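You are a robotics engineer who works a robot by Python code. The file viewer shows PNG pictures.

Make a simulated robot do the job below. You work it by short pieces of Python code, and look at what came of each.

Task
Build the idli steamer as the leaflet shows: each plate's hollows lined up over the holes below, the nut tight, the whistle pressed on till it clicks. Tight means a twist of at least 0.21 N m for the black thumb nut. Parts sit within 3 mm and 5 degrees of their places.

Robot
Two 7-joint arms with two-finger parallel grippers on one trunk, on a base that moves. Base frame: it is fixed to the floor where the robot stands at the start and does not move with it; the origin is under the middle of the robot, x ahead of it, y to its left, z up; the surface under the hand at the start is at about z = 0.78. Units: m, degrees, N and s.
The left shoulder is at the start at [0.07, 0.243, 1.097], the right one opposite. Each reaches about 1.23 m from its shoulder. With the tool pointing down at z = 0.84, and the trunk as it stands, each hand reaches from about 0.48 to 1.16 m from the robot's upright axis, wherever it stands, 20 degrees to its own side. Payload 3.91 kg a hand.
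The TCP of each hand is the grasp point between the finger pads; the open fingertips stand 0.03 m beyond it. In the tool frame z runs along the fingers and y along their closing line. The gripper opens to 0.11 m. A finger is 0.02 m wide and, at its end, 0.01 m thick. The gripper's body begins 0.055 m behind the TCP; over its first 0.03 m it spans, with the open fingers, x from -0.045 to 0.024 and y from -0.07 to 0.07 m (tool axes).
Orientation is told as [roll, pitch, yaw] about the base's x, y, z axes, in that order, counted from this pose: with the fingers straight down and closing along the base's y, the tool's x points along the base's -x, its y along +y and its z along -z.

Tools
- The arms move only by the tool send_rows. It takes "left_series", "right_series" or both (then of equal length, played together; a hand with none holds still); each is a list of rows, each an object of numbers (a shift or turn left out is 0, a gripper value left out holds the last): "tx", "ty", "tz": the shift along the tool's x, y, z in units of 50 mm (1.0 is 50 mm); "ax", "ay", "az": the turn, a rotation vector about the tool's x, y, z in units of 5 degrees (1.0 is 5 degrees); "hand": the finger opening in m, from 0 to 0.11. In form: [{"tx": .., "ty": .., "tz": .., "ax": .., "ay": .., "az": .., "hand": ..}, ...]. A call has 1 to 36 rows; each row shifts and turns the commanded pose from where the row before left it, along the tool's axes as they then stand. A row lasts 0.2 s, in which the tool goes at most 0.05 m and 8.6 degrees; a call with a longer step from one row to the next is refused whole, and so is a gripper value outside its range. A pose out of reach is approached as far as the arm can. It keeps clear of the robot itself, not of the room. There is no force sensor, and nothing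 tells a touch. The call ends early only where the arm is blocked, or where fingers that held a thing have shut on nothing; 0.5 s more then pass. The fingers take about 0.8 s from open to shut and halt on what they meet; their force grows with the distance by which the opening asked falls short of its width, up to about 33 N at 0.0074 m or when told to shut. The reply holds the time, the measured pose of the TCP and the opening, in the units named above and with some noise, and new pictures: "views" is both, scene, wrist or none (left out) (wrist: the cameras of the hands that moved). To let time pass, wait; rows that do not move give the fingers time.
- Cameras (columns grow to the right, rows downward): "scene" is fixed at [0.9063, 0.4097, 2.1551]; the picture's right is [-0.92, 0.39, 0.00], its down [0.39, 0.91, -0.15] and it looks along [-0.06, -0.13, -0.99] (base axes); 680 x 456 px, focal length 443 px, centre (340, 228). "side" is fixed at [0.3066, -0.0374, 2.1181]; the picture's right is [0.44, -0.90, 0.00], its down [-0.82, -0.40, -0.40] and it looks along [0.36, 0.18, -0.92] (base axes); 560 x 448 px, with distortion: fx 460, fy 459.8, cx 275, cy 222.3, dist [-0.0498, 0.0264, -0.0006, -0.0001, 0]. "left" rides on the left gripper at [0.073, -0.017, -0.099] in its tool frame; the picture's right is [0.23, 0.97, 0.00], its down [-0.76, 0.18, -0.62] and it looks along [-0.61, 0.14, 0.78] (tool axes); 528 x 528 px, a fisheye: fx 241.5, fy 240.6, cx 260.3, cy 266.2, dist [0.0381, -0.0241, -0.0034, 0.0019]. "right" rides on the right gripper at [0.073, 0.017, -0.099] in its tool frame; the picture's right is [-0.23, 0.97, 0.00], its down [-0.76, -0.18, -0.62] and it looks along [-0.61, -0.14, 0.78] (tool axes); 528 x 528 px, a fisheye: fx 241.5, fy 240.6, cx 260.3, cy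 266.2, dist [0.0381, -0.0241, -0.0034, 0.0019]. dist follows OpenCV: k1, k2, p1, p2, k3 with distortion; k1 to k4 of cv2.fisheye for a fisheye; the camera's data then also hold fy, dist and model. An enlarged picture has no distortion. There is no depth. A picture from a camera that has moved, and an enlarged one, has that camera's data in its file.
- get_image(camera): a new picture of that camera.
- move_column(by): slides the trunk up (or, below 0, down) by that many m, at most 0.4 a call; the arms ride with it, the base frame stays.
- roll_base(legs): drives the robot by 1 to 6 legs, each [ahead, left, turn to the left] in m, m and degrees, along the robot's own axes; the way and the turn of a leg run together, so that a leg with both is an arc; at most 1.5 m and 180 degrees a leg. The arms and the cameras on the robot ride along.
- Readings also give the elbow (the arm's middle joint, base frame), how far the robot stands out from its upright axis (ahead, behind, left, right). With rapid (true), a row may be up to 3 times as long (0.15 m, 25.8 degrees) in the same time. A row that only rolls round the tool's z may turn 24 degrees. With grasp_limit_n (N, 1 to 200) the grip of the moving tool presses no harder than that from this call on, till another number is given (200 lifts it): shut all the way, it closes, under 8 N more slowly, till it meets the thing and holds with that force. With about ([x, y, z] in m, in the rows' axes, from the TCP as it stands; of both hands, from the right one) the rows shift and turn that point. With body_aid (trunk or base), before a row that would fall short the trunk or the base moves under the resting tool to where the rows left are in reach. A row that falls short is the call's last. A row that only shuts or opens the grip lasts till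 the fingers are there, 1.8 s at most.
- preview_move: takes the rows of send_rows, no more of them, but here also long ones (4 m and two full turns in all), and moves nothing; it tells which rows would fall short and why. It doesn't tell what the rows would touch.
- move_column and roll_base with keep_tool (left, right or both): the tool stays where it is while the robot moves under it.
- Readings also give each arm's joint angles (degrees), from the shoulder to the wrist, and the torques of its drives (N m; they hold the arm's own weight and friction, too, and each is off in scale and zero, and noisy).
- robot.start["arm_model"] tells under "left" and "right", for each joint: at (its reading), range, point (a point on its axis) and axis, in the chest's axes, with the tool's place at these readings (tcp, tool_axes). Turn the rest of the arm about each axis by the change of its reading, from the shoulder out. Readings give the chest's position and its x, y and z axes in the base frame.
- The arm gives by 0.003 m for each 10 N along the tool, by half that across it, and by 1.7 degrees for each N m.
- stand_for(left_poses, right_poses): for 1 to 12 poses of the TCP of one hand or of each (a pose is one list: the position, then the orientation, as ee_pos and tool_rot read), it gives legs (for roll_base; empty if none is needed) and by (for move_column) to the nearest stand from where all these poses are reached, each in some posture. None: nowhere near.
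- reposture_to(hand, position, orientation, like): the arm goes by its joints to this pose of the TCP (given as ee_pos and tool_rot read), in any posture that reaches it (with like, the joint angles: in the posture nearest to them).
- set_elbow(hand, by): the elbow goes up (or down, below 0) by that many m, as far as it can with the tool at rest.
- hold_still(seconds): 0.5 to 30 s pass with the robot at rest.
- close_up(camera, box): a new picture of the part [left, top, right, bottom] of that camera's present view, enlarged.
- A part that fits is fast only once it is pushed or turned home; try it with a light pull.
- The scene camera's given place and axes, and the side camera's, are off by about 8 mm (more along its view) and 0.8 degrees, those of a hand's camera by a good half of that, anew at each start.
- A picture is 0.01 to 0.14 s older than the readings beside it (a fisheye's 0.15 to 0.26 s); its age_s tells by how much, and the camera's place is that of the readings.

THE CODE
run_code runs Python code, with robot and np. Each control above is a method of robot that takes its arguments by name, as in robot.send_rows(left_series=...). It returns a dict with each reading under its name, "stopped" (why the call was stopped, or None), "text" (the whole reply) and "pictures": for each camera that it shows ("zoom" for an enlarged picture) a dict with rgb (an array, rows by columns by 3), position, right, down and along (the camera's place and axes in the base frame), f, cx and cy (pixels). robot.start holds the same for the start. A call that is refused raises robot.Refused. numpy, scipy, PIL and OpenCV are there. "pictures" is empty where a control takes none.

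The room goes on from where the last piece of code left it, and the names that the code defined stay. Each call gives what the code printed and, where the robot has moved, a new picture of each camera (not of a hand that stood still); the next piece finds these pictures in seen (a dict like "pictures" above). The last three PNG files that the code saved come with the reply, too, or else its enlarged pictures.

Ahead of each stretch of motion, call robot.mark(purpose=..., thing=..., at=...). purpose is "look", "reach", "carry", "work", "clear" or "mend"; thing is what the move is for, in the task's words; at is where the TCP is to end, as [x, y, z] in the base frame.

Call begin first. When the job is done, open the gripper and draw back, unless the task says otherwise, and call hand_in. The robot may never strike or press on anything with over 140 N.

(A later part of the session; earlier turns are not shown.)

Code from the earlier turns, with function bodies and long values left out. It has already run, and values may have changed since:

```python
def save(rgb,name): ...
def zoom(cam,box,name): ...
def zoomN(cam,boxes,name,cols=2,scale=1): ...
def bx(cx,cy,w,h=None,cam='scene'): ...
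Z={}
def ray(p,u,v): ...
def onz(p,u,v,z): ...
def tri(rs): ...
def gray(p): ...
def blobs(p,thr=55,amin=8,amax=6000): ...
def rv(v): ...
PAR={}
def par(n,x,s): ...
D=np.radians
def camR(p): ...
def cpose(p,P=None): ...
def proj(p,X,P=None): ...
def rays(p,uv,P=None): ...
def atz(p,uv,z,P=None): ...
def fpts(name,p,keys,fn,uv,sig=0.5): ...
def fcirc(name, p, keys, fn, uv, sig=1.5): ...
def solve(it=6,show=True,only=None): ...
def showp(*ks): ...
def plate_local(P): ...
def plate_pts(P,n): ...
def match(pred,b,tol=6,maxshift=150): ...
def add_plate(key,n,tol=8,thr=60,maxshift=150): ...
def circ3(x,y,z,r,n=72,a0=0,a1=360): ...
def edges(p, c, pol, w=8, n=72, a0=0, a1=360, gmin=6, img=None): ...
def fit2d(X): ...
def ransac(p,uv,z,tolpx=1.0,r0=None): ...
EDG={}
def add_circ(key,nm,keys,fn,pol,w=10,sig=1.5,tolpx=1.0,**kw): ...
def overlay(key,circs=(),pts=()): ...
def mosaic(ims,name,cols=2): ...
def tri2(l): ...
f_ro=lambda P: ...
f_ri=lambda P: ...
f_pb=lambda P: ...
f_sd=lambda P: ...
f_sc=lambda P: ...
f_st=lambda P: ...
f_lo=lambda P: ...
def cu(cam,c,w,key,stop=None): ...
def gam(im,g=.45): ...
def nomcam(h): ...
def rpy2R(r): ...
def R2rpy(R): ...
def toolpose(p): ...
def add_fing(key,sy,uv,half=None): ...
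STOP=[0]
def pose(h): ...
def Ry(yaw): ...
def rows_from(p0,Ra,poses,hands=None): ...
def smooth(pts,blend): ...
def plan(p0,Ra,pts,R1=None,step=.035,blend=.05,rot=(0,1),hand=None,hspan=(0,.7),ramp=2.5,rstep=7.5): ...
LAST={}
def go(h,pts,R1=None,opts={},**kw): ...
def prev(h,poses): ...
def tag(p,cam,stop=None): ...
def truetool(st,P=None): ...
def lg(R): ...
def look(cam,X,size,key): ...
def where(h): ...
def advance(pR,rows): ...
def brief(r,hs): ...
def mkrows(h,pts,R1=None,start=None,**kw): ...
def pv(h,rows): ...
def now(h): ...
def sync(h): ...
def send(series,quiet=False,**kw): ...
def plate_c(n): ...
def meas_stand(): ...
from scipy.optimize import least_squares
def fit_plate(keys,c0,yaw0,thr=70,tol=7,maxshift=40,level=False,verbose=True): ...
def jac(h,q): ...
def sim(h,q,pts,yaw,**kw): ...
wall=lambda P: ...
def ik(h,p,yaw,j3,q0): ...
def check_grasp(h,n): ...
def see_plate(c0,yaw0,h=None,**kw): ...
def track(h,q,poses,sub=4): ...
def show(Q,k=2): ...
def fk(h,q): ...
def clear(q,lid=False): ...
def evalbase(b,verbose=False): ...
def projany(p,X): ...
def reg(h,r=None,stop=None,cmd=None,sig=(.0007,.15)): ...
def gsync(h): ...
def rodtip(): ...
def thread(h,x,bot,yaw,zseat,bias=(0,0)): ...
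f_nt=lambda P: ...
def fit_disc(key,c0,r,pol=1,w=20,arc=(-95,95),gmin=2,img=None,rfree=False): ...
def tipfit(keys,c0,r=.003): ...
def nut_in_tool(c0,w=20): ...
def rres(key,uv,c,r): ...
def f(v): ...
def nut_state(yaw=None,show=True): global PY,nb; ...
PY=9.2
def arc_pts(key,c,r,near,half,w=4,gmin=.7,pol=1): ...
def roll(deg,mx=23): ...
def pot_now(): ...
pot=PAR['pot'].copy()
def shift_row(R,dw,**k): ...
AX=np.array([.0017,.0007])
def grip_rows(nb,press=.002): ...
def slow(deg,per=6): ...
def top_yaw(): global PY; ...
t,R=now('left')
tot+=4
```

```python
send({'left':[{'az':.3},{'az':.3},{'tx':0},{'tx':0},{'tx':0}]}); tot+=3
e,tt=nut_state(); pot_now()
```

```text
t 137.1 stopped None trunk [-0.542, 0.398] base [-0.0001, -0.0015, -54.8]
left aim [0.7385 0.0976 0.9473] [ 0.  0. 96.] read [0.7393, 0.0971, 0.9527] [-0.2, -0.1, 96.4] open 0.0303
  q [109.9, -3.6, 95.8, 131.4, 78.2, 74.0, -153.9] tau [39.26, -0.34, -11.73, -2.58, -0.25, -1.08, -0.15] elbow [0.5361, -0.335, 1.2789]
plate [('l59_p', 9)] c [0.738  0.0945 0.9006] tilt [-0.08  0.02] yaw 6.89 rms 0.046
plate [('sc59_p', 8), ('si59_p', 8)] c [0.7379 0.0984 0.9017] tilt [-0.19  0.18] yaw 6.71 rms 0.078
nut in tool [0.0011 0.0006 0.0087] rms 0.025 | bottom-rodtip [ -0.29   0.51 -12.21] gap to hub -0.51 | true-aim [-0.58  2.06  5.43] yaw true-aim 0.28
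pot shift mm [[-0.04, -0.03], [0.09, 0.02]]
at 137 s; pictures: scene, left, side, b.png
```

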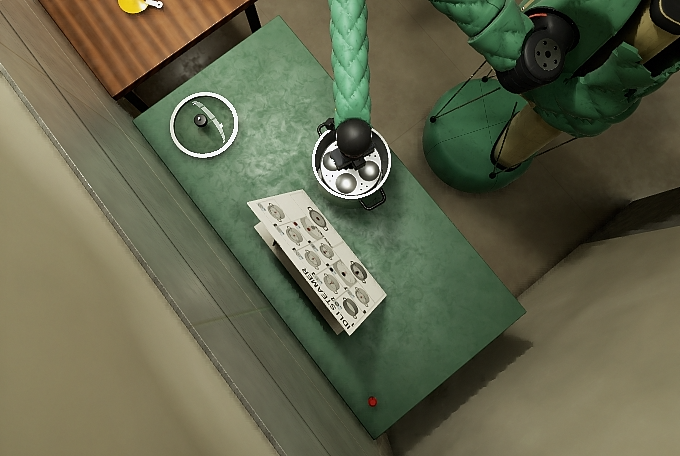

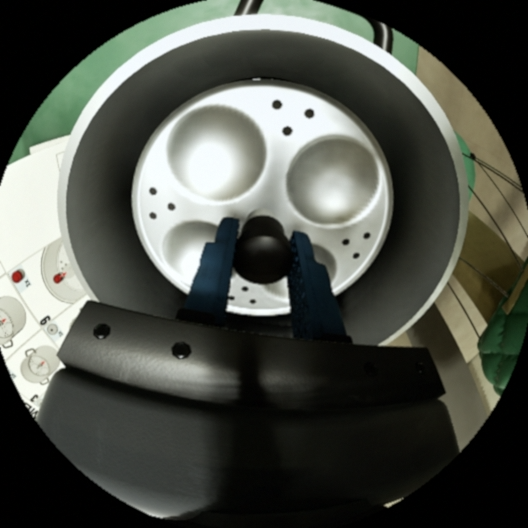

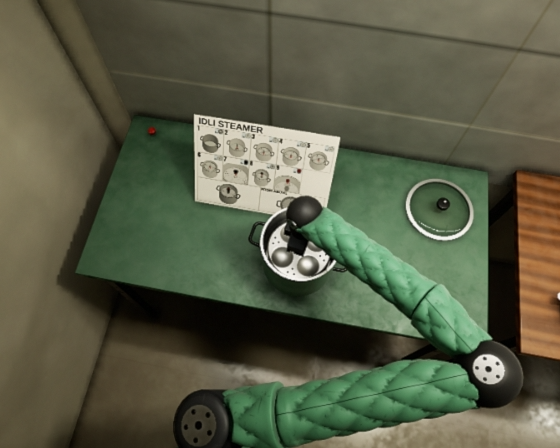

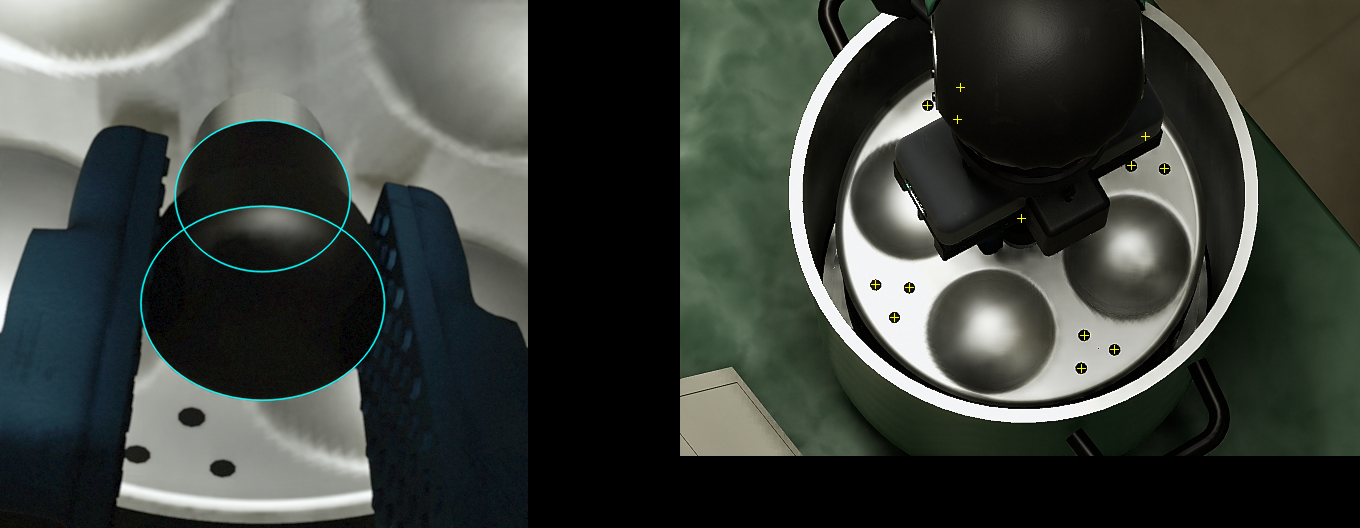

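```python
send({'left':[{'az':.4},{'az':.4},{'tx':0},{'tx':0},{'tx':0}]}); tot+=4
e,tt=nut_state(show=False)
t,R=now('left')
robot.mark(purpose='clear',thing='black thumb nut',at=[*t[:2].tolist(),1.02])
send({'left':[{'az':-.1,'tz':-.002/.05},{'tz':-.0025/.05},{'hand':.06},{'tx':0}]})
e,tt=nut_state(); pot_now()
# lid knob shape from the stored pictures
L0=PAR['lid0'].copy(); print(L0,PAR['lidrim'],PAR['potrim'],PAR['plz'])
cs=[(*L0[:2],L0[2]-.0155,.021),(*L0[:2],L0[2]-.029,.021),(*L0[:2],L0[2]-.040,.0125),(*L0[:2],L0[2]-.014,.004),(*L0[:2],L0[2],.003)]
mosaic([gam(overlay(k,cs),.6) for k in ['r1_lid','l32_lid','si_lid','sc_lid']],'a.png')
```

```text
t 138.2 stopped None trunk [-0.542, 0.398] base [-0.0001, -0.0015, -54.8]
left aim [0.7385 0.0976 0.9473] [ 0.  0. 92.] read [0.7381, 0.0962, 0.9525] [0.0, -0.2, 92.5] open 0.0301
  q [110.1, -3.7, 95.9, 131.4, 77.9, 73.7, -157.6] tau [38.63, -1.25, -10.94, -2.79, -0.35, -0.21, -0.03] elbow [0.5325, -0.3334, 1.2795]
plate [('l60_p', 11)] c [0.7379 0.0952 0.9016] tilt [-0.04  0.07] yaw 6.81 rms 0.043
plate [('sc60_p', 7), ('si60_p', 8)] c [0.7378 0.0984 0.9017] tilt [-0.15  0.14] yaw 6.67 rms 0.07
nut in tool [0.001  0.0007 0.0086] rms 0.033 | bottom-rodtip [ -0.28   0.52 -12.2 ] gap to hub -0.49 | true-aim [-0.44  1.99  5.39] yaw true-aim 0.42
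t 139.5 stopped None trunk [-0.542, 0.398] base [-0.0001, -0.0015, -54.8]
left aim [0.7385 0.0976 0.9518] [ 0.   0.  92.5] read [0.738, 0.0979, 0.9527] [0.1, -0.3, 92.5] open 0.0602
  q [110.1, -3.7, 95.8, 131.5, 77.8, 73.7, -157.6] tau [42.05, -4.08, -14.33, -3.74, 0.01, 0.08, 0.07] elbow [0.5333, -0.3314, 1.2811]
plate [('l61_p', 10)] c [0.7379 0.095  0.9015] tilt [-0.05  0.05] yaw 6.85 rms 0.037
plate [('sc61_p', 7), ('si61_p', 8)] c [0.7378 0.0984 0.9017] tilt [-0.17  0.14] yaw 6.66 rms 0.066
nut in tool [0.0017 0.0005 0.0091] rms 0.024 | bottom-rodtip [ -0.27   0.52 -12.2 ] gap to hub -0.51 | true-aim [-0.63  2.63  1.35] yaw true-aim -0.17
pot shift mm [[-0.04, -0.03], [0.09, 0.02]]
[ 1.1035 -0.2363  0.8415] [0.7898 0.1088 0.1   ] [0.9583 0.1088 0.1025] [0.7918]
at 140 s; pictures: scene, left, side, b.png, a.png
```

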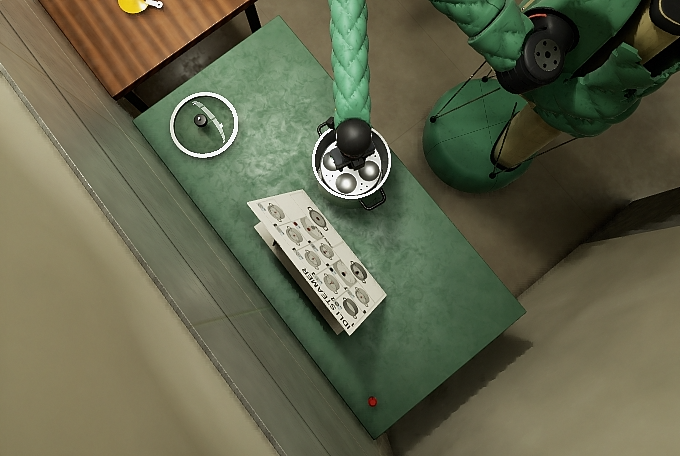

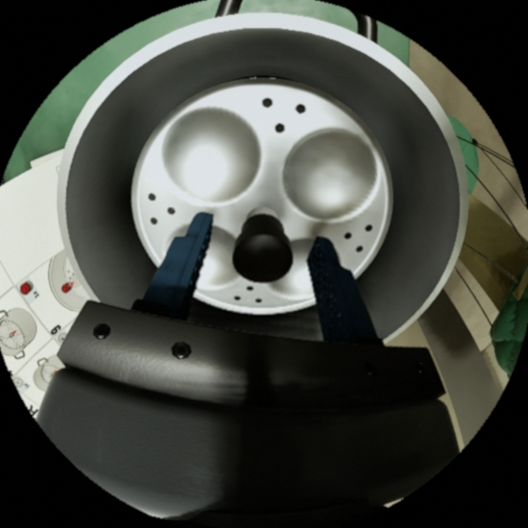

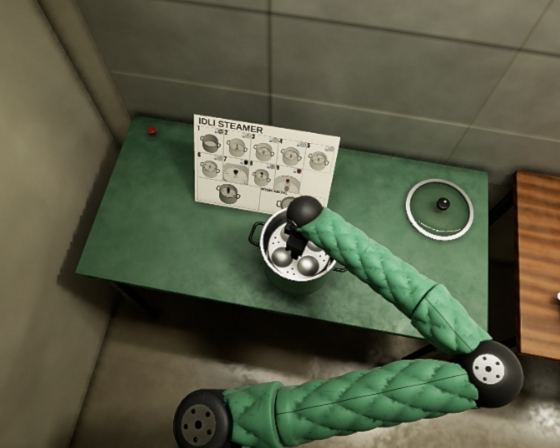

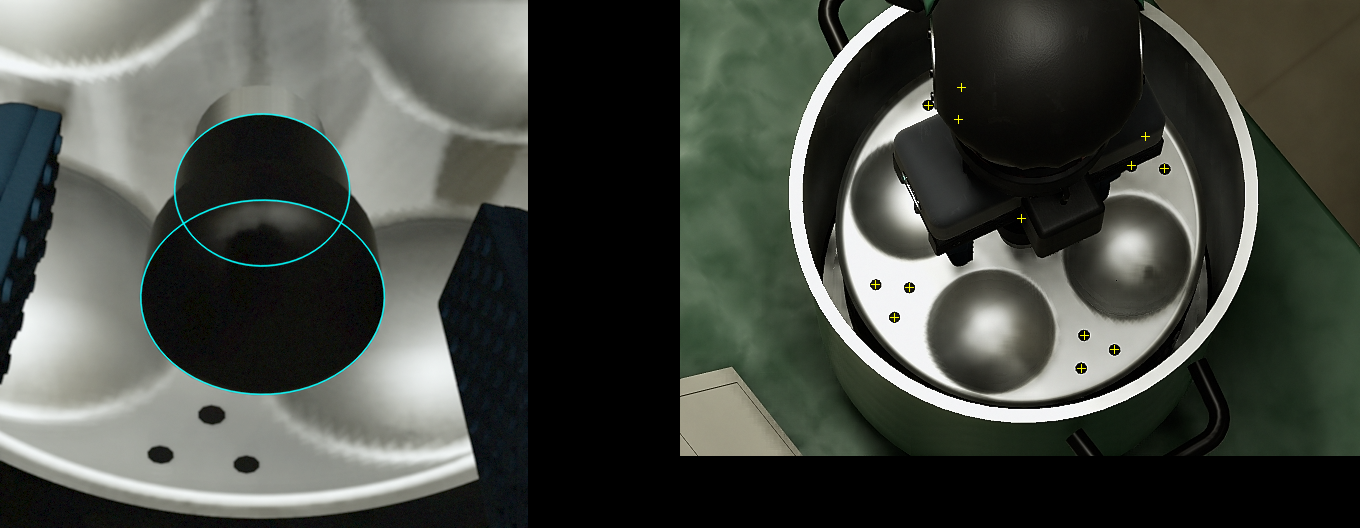

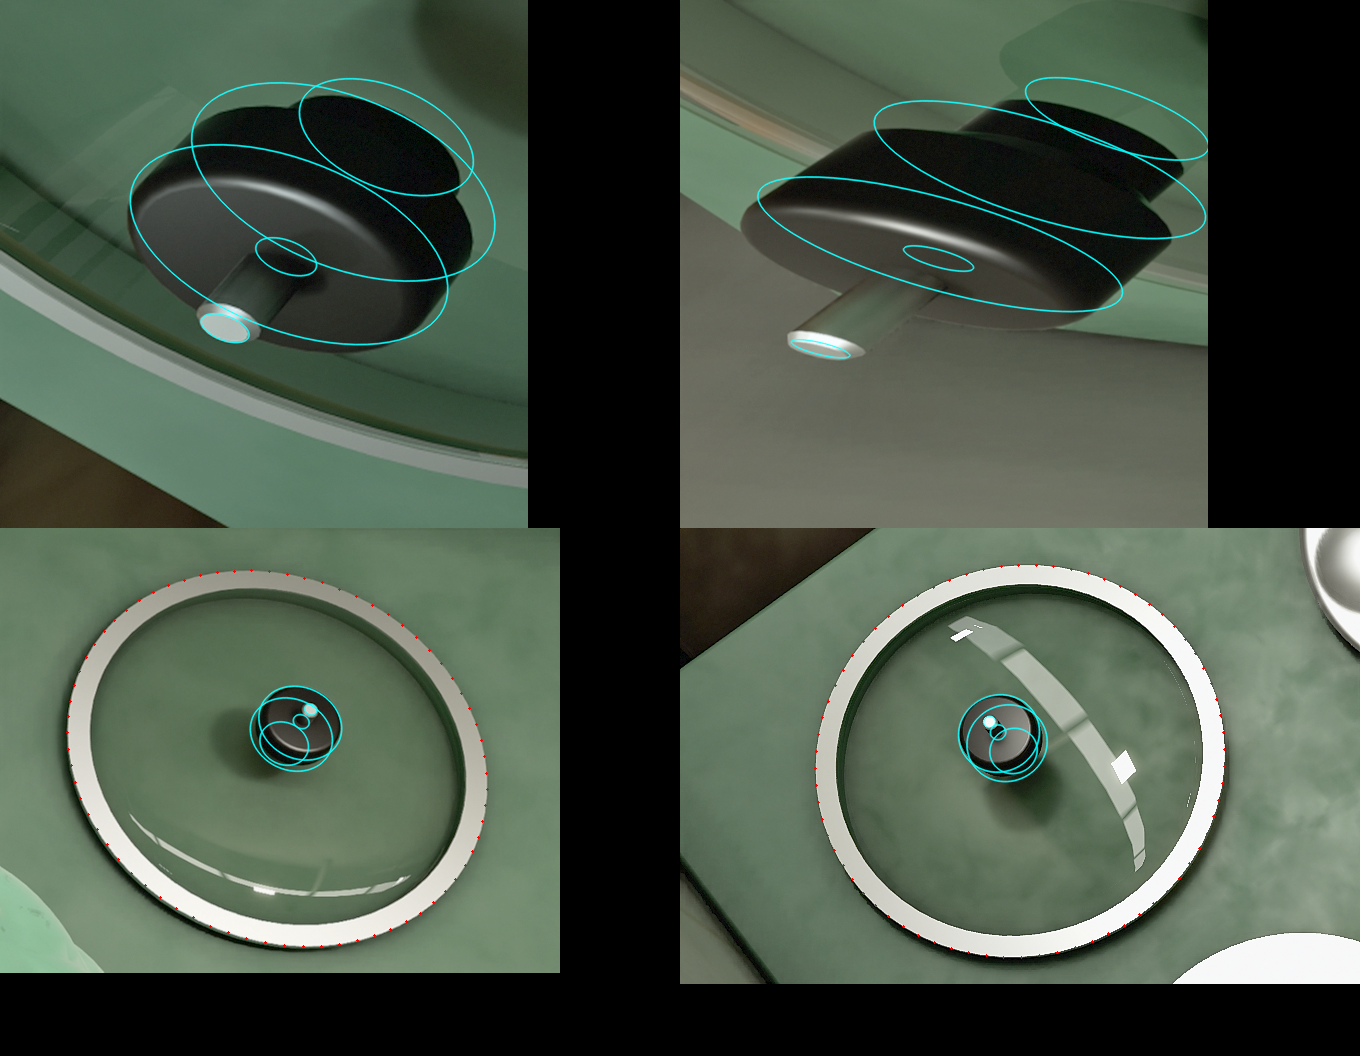

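```python
print('back wall foot',atz(Z['sc0'],[[389,440],[395,452]],0))
t,R=now('left'); g=L0+[.002,-.003,0]
pts=[[*t[:2],1.03],[.90,-.07,1.02],[g[0],g[1],.93],g]; kw=dict(step=.042,blend=[.04,.06,.05],rot=(.1,.8))
Q=sim('left',LAST['left_joint angles'],pts,107,**kw); print(np.array([clear(q) for q in Q]).min(0),Q[-1].round(0),fk('left',Q[-1])[2][3])
rows=mkrows('left',pts,Ry(107),hand=.066,hspan=(.2,1),**kw)
if pv('left',rows):
    robot.mark(purpose='reach',thing='lid',at=g.tolist())
    send({'left':rows+[{'tx':0}]}); reg('left',sig=(.002,.3))
    k='l%d_lid'%STOP[0]; look('left',L0-[0,0,.016],.075,k)
    save(gam(overlay(k,[(*L0[:2],L0[2]-.0135,.020),(*L0,.003)]),.6),'a.png')
```

```text
back wall foot [[0.9605 1.1344 0.    ]
 [0.956  1.1926 0.    ]]
[0.2355 0.153  0.636 ] [ 93.   5. 102.  65.  82.  80. -87.] [ 0.618  -0.3202  1.1121]
18 rows: every row is in reach
t 144.2 stopped None trunk [-0.542, 0.398] base [-0.0001, -0.0015, -54.8]
left aim [ 1.1055 -0.2393  0.8415] [  0.   0. 107.] read [1.104, -0.2403, 0.8413] [-0.1, -0.1, 107.0] open 0.0664
  q [93.1, 4.1, 101.5, 65.5, 82.7, 80.2, -87.0] tau [62.04, 0.04, -16.15, -1.84, -0.02, 0.26, 0.06] elbow [0.607, -0.3166, 1.1181]
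at 144 s; pictures: scene, left, side, a.png
```

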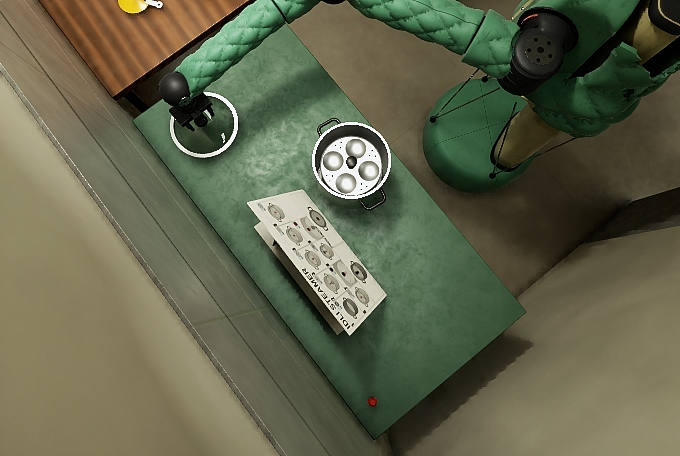

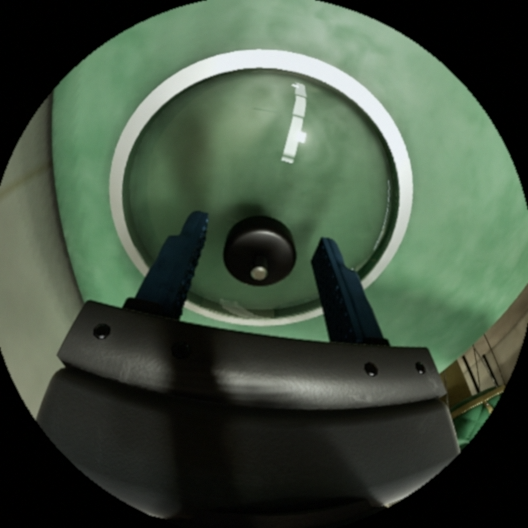

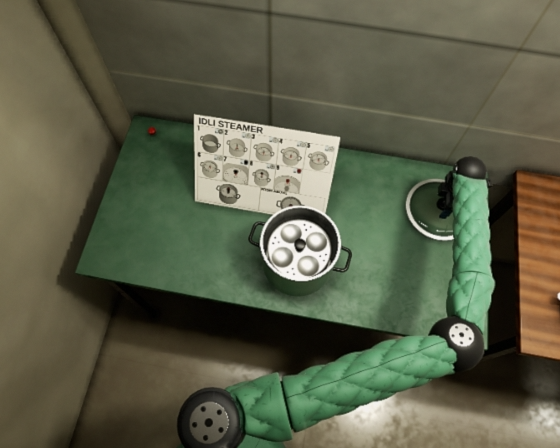

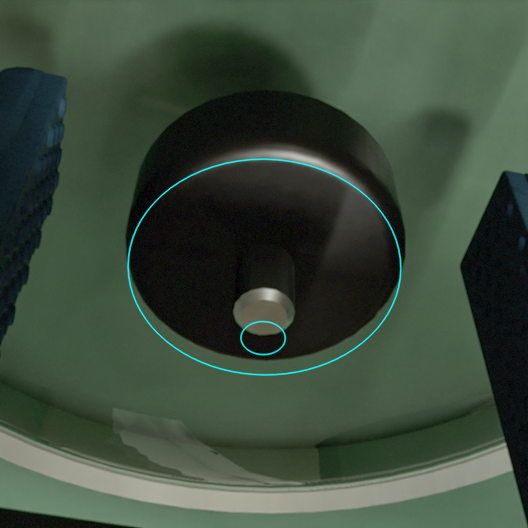

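```python
k2='l%d_rim'%STOP[0]; look('left',[*L0[:2],.79],.185,k2)
c,n=fit_disc(k2,[*L0[:2],PAR['lidrim'][0]],PAR['lidrim'][1],pol=-1,w=12,arc=(-180,180),gmin=5); tt,RR=truetool(Z[k2]['stop']); HL=L0[2]-PAR['lidrim'][0]
tipw=atz(Z[k],[264,317],c[2]+HL)[0]; lb=RR.T@(tipw-tt); print(c,n,tipw,'tip in tool',lb,'rim centre in tool',RR.T@(c-tt))
xx=top_yaw(); pot_now(); mosaic([Z['sc%d_p'%STOP[0]]['rgb'],overlay(k2)],'b.png')
d=lb[:2]-AX
if np.abs(d).max()<.003 and abs(lb[2])<.004:
    send({'left':([{'tx':d[0]/.05,'ty':d[1]/.05,'hand':.05},{'tx':0}] if np.abs(d).max()>.0012 else [])+[{'hand':0}]})
    t,R=now('left'); tg=np.array([pot[0]+.001,pot[1]-.001,PAR['potrim'][0]+.003+.008+.005+HL])
    rows=mkrows('left',[[t[0],t[1],.90],[1.0,-.145,1.05],[*tg[:2],1.07],tg],R,step=.036,blend=[.04,.06,.035],ramp=3)
    if pv('left',rows):
        robot.mark(purpose='carry',thing='lid',at=[*pot.tolist(),1.013])
        send({'left':rows+[{'tx':0}]}); reg('left',sig=(.002,.3))
        s=STOP[0]; cl=np.array([*pot,tg[2]-HL]); look('scene',cl,.23,'sc%d_l'%s); look('side',cl,.23,'si%d_l'%s)
        mosaic([overlay(kk,[(*cl,.1088)],[cl+[0,0,HL]]) for kk in ['sc%d_l'%s,'si%d_l'%s]],'a.png')
```

```text
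[ 1.1061 -0.2409  0.7915] 35 [ 1.106  -0.2409  0.8432] tip in tool [-0.0001 -0.0008 -0.0007] rim centre in tool [ 0.0001 -0.0008  0.051 ]
plate [('sc62_p', 12), ('si62_p', 12)] c [0.7378 0.0984 0.9016] tilt [-0.09  0.12] yaw 6.65 rms 0.086
pot shift mm [[-0.06, -0.04], [0.08, 0.0]]
t 145.4 stopped None trunk [-0.542, 0.398] base [-0.0001, -0.0015, -54.8]
left aim [ 1.1065 -0.2372  0.8415] [  0.   0. 107.] read [1.1048, -0.2401, 0.8426] [-0.1, -0.2, 107.0] open 0.0389
  q [93.1, 4.3, 101.5, 65.2, 82.6, 80.4, -86.9] tau [62.88, -1.31, -16.95, -2.41, 0.16, -0.46, 0.2] elbow [0.6076, -0.3109, 1.1178]
21 rows: every row is in reach
t 150.6 stopped None trunk [-0.542, 0.398] base [-0.0001, -0.0015, -54.8]
left aim [0.7388 0.097  1.026 ] [  0.   0. 107.] read [0.7374, 0.0949, 1.0286] [0.0, -0.3, 106.9] open 0.0389
  q [112.8, -5.9, 88.4, 129.9, 70.1, 78.7, -140.6] tau [43.0, -3.63, -15.67, -4.98, -0.04, -0.01, 0.12] elbow [0.5097, -0.3366, 1.3089]
at 151 s; pictures: scene, left, side, b.png, a.png
```

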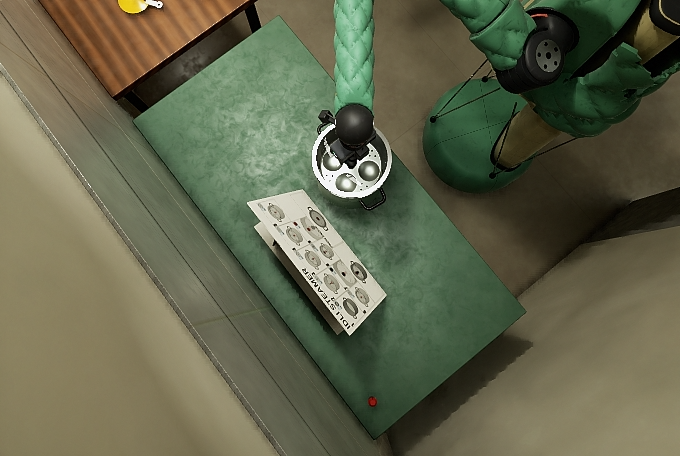

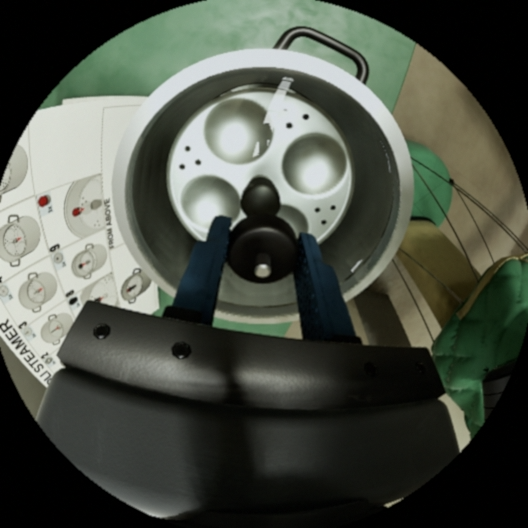

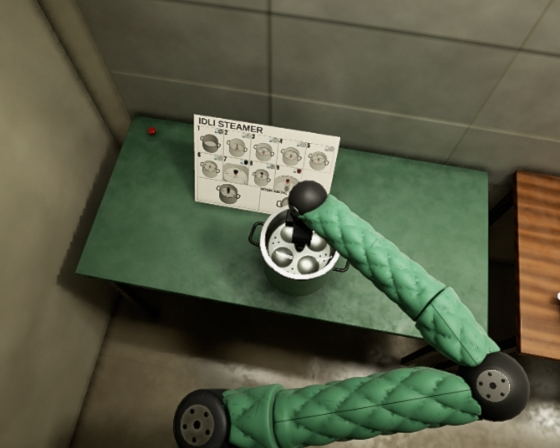

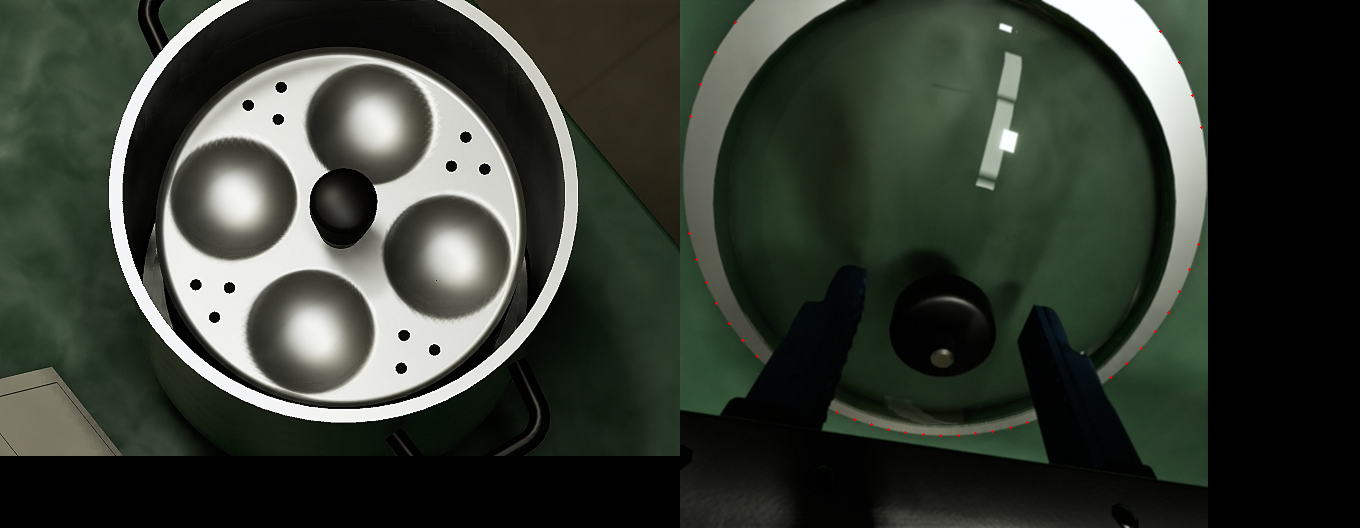

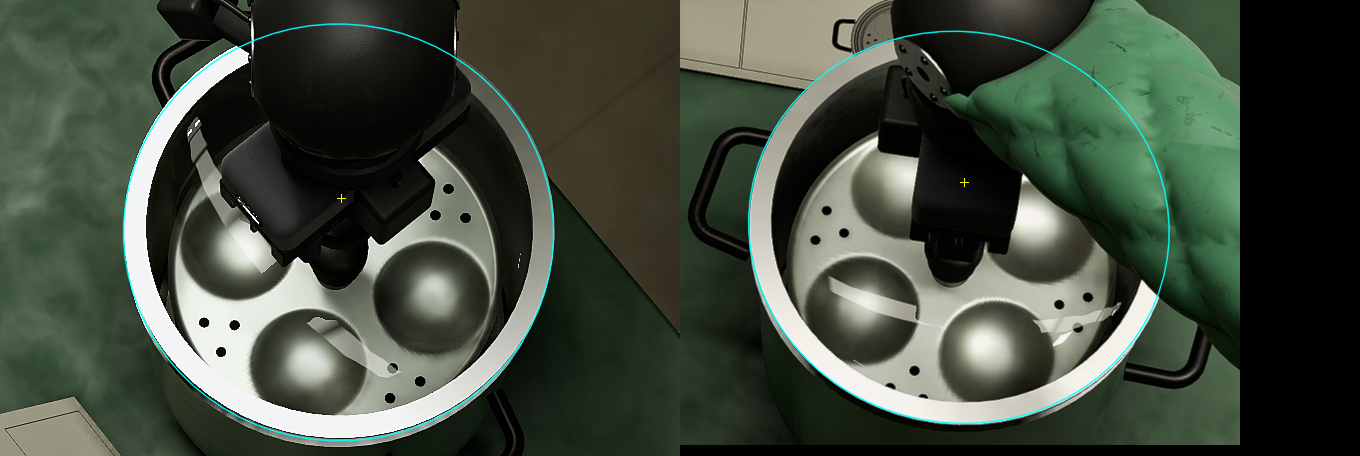

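```python
for kk in ['sc_lid','si_lid']:
    uv=edges(Z[kk],(*L0[:2],PAR['lidrim'][0],.0975),1,6); uv,cc,LRI=ransac(Z[kk],uv,PAR['lidrim'][0],1.,.097); print(len(uv),cc,LRI)
def fit_ring(keys,c0,r,pol=1):
    obs=[]
    for kk in keys:
        uv=edges(Z[kk],(*c0,r),pol,8,n=120); uv,cc,rr=ransac(Z[kk],uv,c0[2],.8,r); obs.append((kk,uv)); EDG[(kk,'ring')]=uv
    def f(v):
        n=rv([v[3],v[4],0])[:,2]; out=[]
        for kk,uv in obs:
            o,d=rays(Z[kk],uv); X=o+d*(((v[:3]-o)@n)/(d@n))[:,None]; out.append((np.linalg.norm(X-v[:3],axis=1)-r)*1e3)
        return np.concatenate(out)
    s=least_squares(f,[*c0,0,0],x_scale=.001,loss='soft_l1',f_scale=.15); print([len(u) for _,u in obs],'ring',s.x[:3],'tilt',np.degrees(s.x[3:]).round(2),'off pot mm',((s.x[:3]-[*pot,PAR['potrim'][0]])*1e3).round(2),'rms',np.sqrt(np.mean(s.fun**2)).round(3)); return s.x
v=fit_ring(['sc%d_l'%s,'si%d_l'%s],cl,LRI)
```

```text
72 [ 1.1038 -0.2369] 0.09761992310084672
72 [ 1.1042 -0.2365] 0.09758291985078903
[90, 78] ring [0.737  0.0971 0.9767] tilt [-0.03  0.16] off pot mm [-0.76 -0.96 18.44] rms 0.091
at 151 s; pictures: none, as the robot has not moved
```

```python
t,R=now('left'); d=pot-v[:2]
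send({'left':mkrows('left',[t+[*d,-.005],t+[*d,-.0162]],R,step=.006,blend=.002,ramp=1.5)+[{'tx':0}]})
def lid_now(z=.003):
    s=STOP[0]; cl=np.array([*pot,PAR['potrim'][0]+z]); ks=['sc%d_l'%s,'si%d_l'%s]; look('scene',cl,.23,ks[0]); look('side',cl,.23,ks[1]); v=fit_ring(ks,cl,LRI); mosaic([overlay(kk) for kk in ks],'a.png'); return v
v=lid_now()
```

```text
t 151.7 stopped None trunk [-0.542, 0.398] base [-0.0001, -0.0015, -54.8]
left aim [0.7395 0.098  1.0098] [  0.   0. 107.] read [0.7404, 0.0973, 1.0135] [-0.1, -0.2, 106.9] open 0.0389
  q [112.1, -5.2, 89.6, 130.1, 71.7, 77.9, -141.3] tau [40.88, -1.71, -13.61, -3.67, -0.53, 0.27, 0.05] elbow [0.5176, -0.3377, 1.302]
[88, 74] ring [0.7382 0.0992 0.9623] tilt [-0.04  0.17] off pot mm [0.42 1.19 4.04] rms 0.094
at 152 s; pictures: scene, left, side, a.png
```

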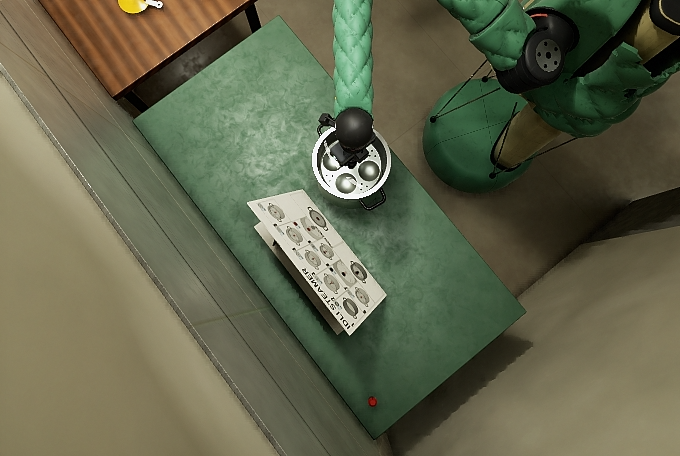

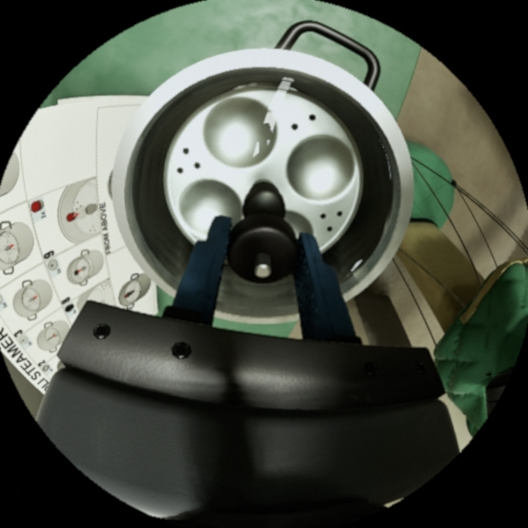

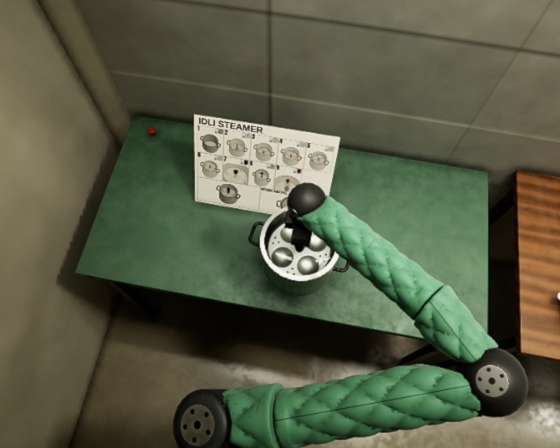

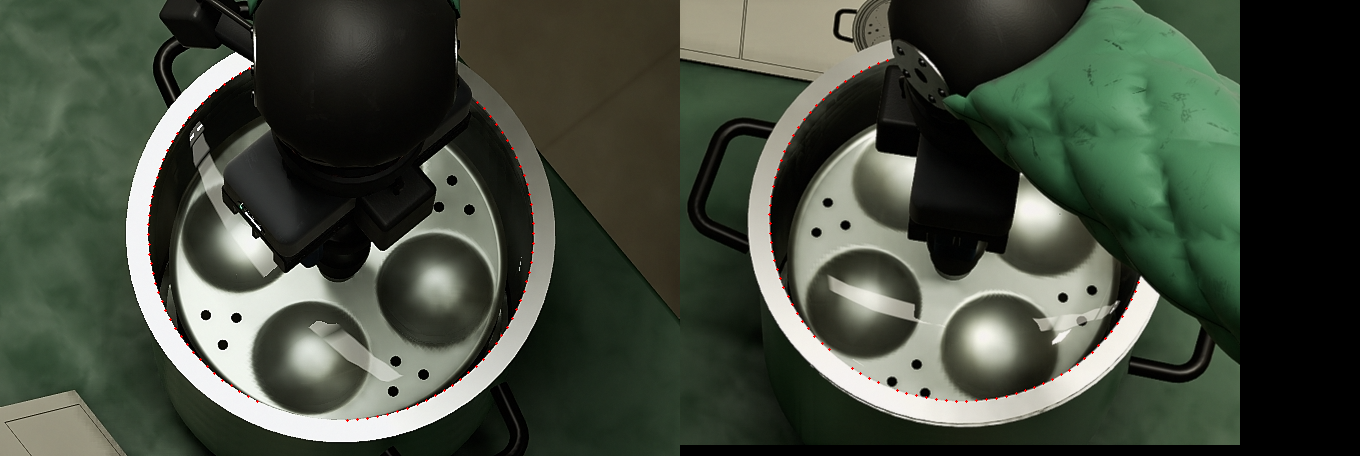

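```python
p=robot.start['pictures']['side']
for uv in [(128,110),(80,60),(28,3)]:
    o,d=ray(p,*uv); s_=(0.737+0.285*o[0]-o[1])/(d[1]-0.285*d[0]); print('corner',o+s_*d)
W0,res=tri2([('sc_wh',349,247),('si_wh',274,205),('l26_wh',314,362)]); print(W0,res,PAR['plz']-.013)
TB=PAR['plz'][0]-.013
def whc(W): return [(*W,.008),(*W[:2],W[2]-.0045,.014),(*W[:2],W[2]-.012,.014),(*W[:2],W[2]-.026,.013)]
look('scene',W0,.05,'sc_wh2'); look('side',W0,.05,'si_wh2')
mosaic([gam(overlay(kk,whc(W0)),.6) for kk in ['l26_wh','sc_wh','si_wh']],'a.png',3)
t,R=now('left'); g=np.array([*W0[:2],TB+.006+.03])
pts=[[*t[:2],1.085],[.80,.56,1.06],[g[0]-.01,g[1]-.01,.95],[*g[:2],.89],g]; kw=dict(step=.042,blend=[.03,.08,.05,.03],rot=(.1,.8))
Q=sim('left',LAST['left_joint angles'],pts,100,**kw); print(np.array([clear(q,True) for q in Q]).min(0),Q[-1].round(0),fk('left',Q[-1])[2][3])
```

```text
corner [1.13   1.059  0.5312]
corner [1.0124 1.0255 0.9552]
corner [0.9374 1.0042 1.2487]
[0.9421 0.7491 0.805 ] [0.00024693859402181154, 0.0007435887154122638, 0.0005138889206340649] [0.7788]
[0.0526 0.1512 0.1967] [ 137.   76.   83.   50.   55.   69. -145.] [0.7163 0.3318 1.1646]
at 152 s; pictures: none, as the robot has not moved
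```

```python
mosaic([gam(overlay(kk,whc(W0)),.6) for kk in ['l26_wh','sc_wh','si_wh']],'wh.png',2)
a=cu('side',(120,90),220,'si_corner'); b=cu('scene',(370,390),190,'sc_corner')
mosaic([gam(a['rgb'],.5),gam(b['rgb'],.5)],'corner.png')
```

```text
at 152 s; pictures: wh.png, corner.png
```

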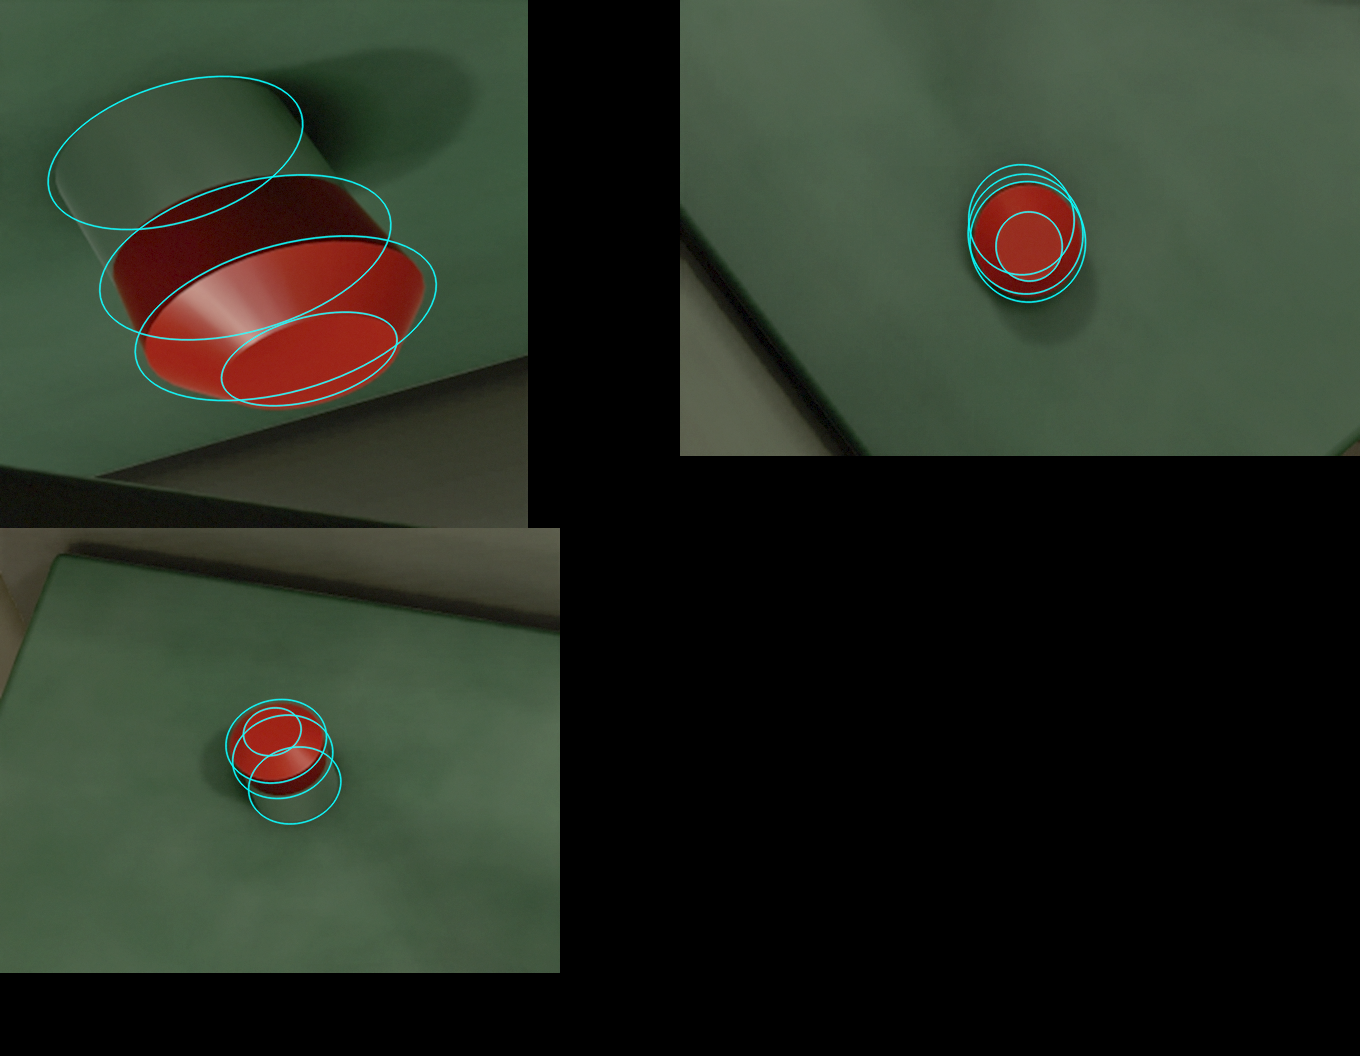

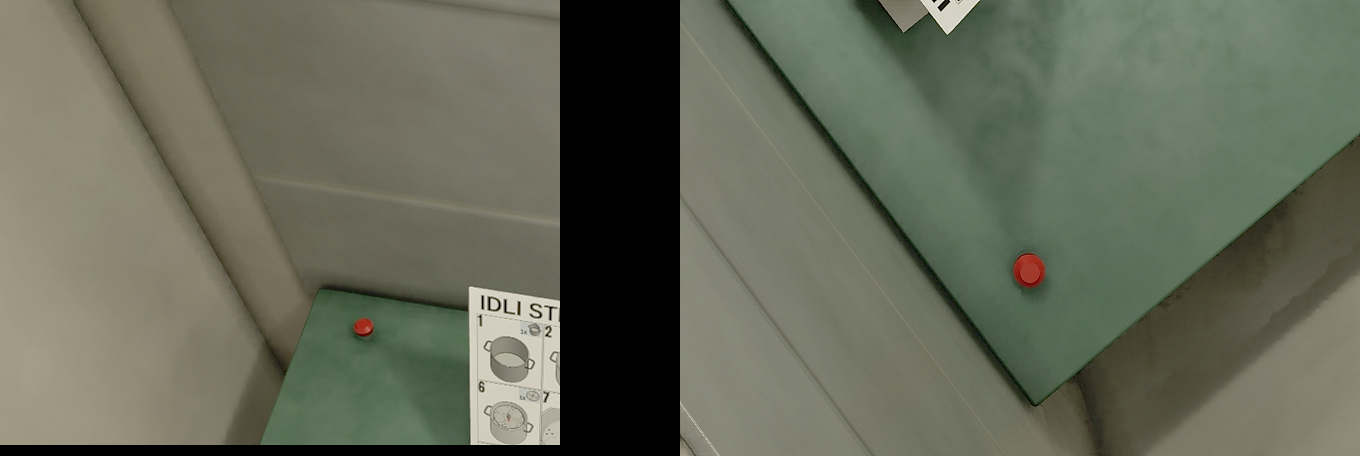

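```python
o,dd=rays(Z['si_corner'],[[80,5],[185,195],[283,366]])
nW=np.array([np.cos(D(15.5)),np.sin(D(15.5))])
for d in dd:
    s_=(0.737+0.285*o[0]-o[1])/(d[1]-0.285*d[0]); X=o+s_*d; print('corner',X,'beyond whistle',(X[:2]-W0[:2])@nW)
E=atz(Z['sc_corner'],[[728-680,3],[1033-680,405]],TB); print('table edge',E,(E[:,:2]-W0[:2])@nW,np.degrees(np.arctan2(*(E[1]-E[0])[1::-1]))-90)
# a tile joint of the back wall seen by both fixed cameras: 2-D triangulation across the wall
def r2(key,uv):
    o,d=rays(Z[key],uv); d=d[0]; return np.array([(o[:2]-W0[:2])@nW,o[2]]),np.array([d[:2]@nW,d[2]])
for a_,b_ in [((400,197),(850-680,243)),((500,13),(780-680,318))]:
    (o1,d1),(o2,d2)=r2('si_corner',a_),r2('sc_corner',b_); s_=np.linalg.solve(np.c_[d1,-d2],o2-o1); print('tile joint: beyond whistle, z',o1+s_[0]*d1)
o,R_=cpose(Z['si_g']); print('wrist ball radius',(1127-862)/2/Z['si_g']['f']*((np.array([.738,.032,1.276])-o)@R_[:,2]))
```

```text
corner [0.9642 1.0118 1.2106] beyond whistle 0.09143865196305326
corner [0.9616 1.011  0.9095] beyond whistle 0.08873173341623812
corner [0.9652 1.0121 0.4863] beyond whistle 0.09252711157549505
table edge [[1.0923 0.456  0.7788]
 [0.9814 0.8527 0.7788]] [0.0664 0.0655] 15.625089983033007
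tile joint: beyond whistle, z [0.0674 1.0008]
tile joint: beyond whistle, z [0.0665 1.3033]
wrist ball radius 0.04400775068598856
at 152 s; pictures: none, as the robot has not moved
```

```python
t,R=now('left')
robot.mark(purpose='clear',thing='lid',at=[*t[:2].tolist(),1.08])
send({'left':[shift_row(R,[-.0003,-.001,.0012]),{'hand':.06}]},quiet=True)
t,R=now('left'); g=np.array([*W0[:2],TB+.006+.03]); pre=np.array([*(W0[:2]-.04*nW),.975])
C=smooth([t,[*t[:2],1.095],[.80,.60,1.085],pre],[.035,.09]); s_=np.r_[0,np.cumsum(np.linalg.norm(np.diff(C,axis=0),axis=1))]
n=35; kk=np.arange(n)+.5; v_=np.minimum(1,np.minimum((kk+.3)/2,(n-kk+.1)/2.5)); u=np.cumsum(v_)/v_.sum(); y0=R2rpy(R)[2]; turn=375.6-y0
poses=[(np.array([np.interp(a*s_[-1],s_,C[:,j]) for j in range(3)]),Ry(y0+turn*a)) for a in u]
rows=rows_from(t,R,poses,[.05 if a>.3 else None for a in u]); print(max(abs(r['az']) for r in rows)*5)
Q=track('left',LAST['left_joint angles'],poses+plan(pre,Ry(15.6),[[*g[:2],.88],g])[0]); print(np.array([clear(q,True) for q in Q]).min(0),Q[n-1].round(0),Q[-1].round(0),fk('left',Q[n-1])[2][3],fk('left',Q[-1])[2][3])
if pv('left',rows) and np.array([clear(q,True) for q in Q]).min()>.03:
    robot.mark(purpose='reach',thing='whistle',at=g.tolist())
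    send({'left':rows+[{'tx':0}]}); reg('left',sig=(.002,.3))
    v=lid_now(.004)
    k='l%d_wh'%STOP[0]; look('left',W0-[0,0,.01],.06,k); save(gam(overlay(k,[(*W0,.008),(*W0[:2],W0[2]-.0045,.013)]),.6),'wh.png')
```

```text
8.09525
[0.0329 0.0984 0.1964] [106.  71.  76.  60.  85.  92. 119.] [103.  76.  98.  50.  74.  77. 126.] [0.751  0.2621 1.142 ] [0.7346 0.3057 1.1096]
35 rows: every row is in reach
t 160.5 stopped None trunk [-0.542, 0.398] base [-0.0001, -0.0015, -54.8]
left aim [0.9036 0.7384 0.975 ] [-0.  -0.  15.6] read [0.904, 0.7369, 0.9757] [0.4, 0.0, 15.4] open 0.0499
  q [106.4, 69.7, 75.3, 61.2, 84.9, 91.9, 118.5] tau [4.16, -18.07, -15.46, -1.47, -0.1, 0.23, 0.26] elbow [0.747, 0.2606, 1.1485]
[86, 112] ring [0.7379 0.0989 0.9623] tilt [-0.07  0.07] off pot mm [0.11 0.9  4.08] rms 0.095
at 161 s; pictures: scene, left, side, a.png, wh.png
```

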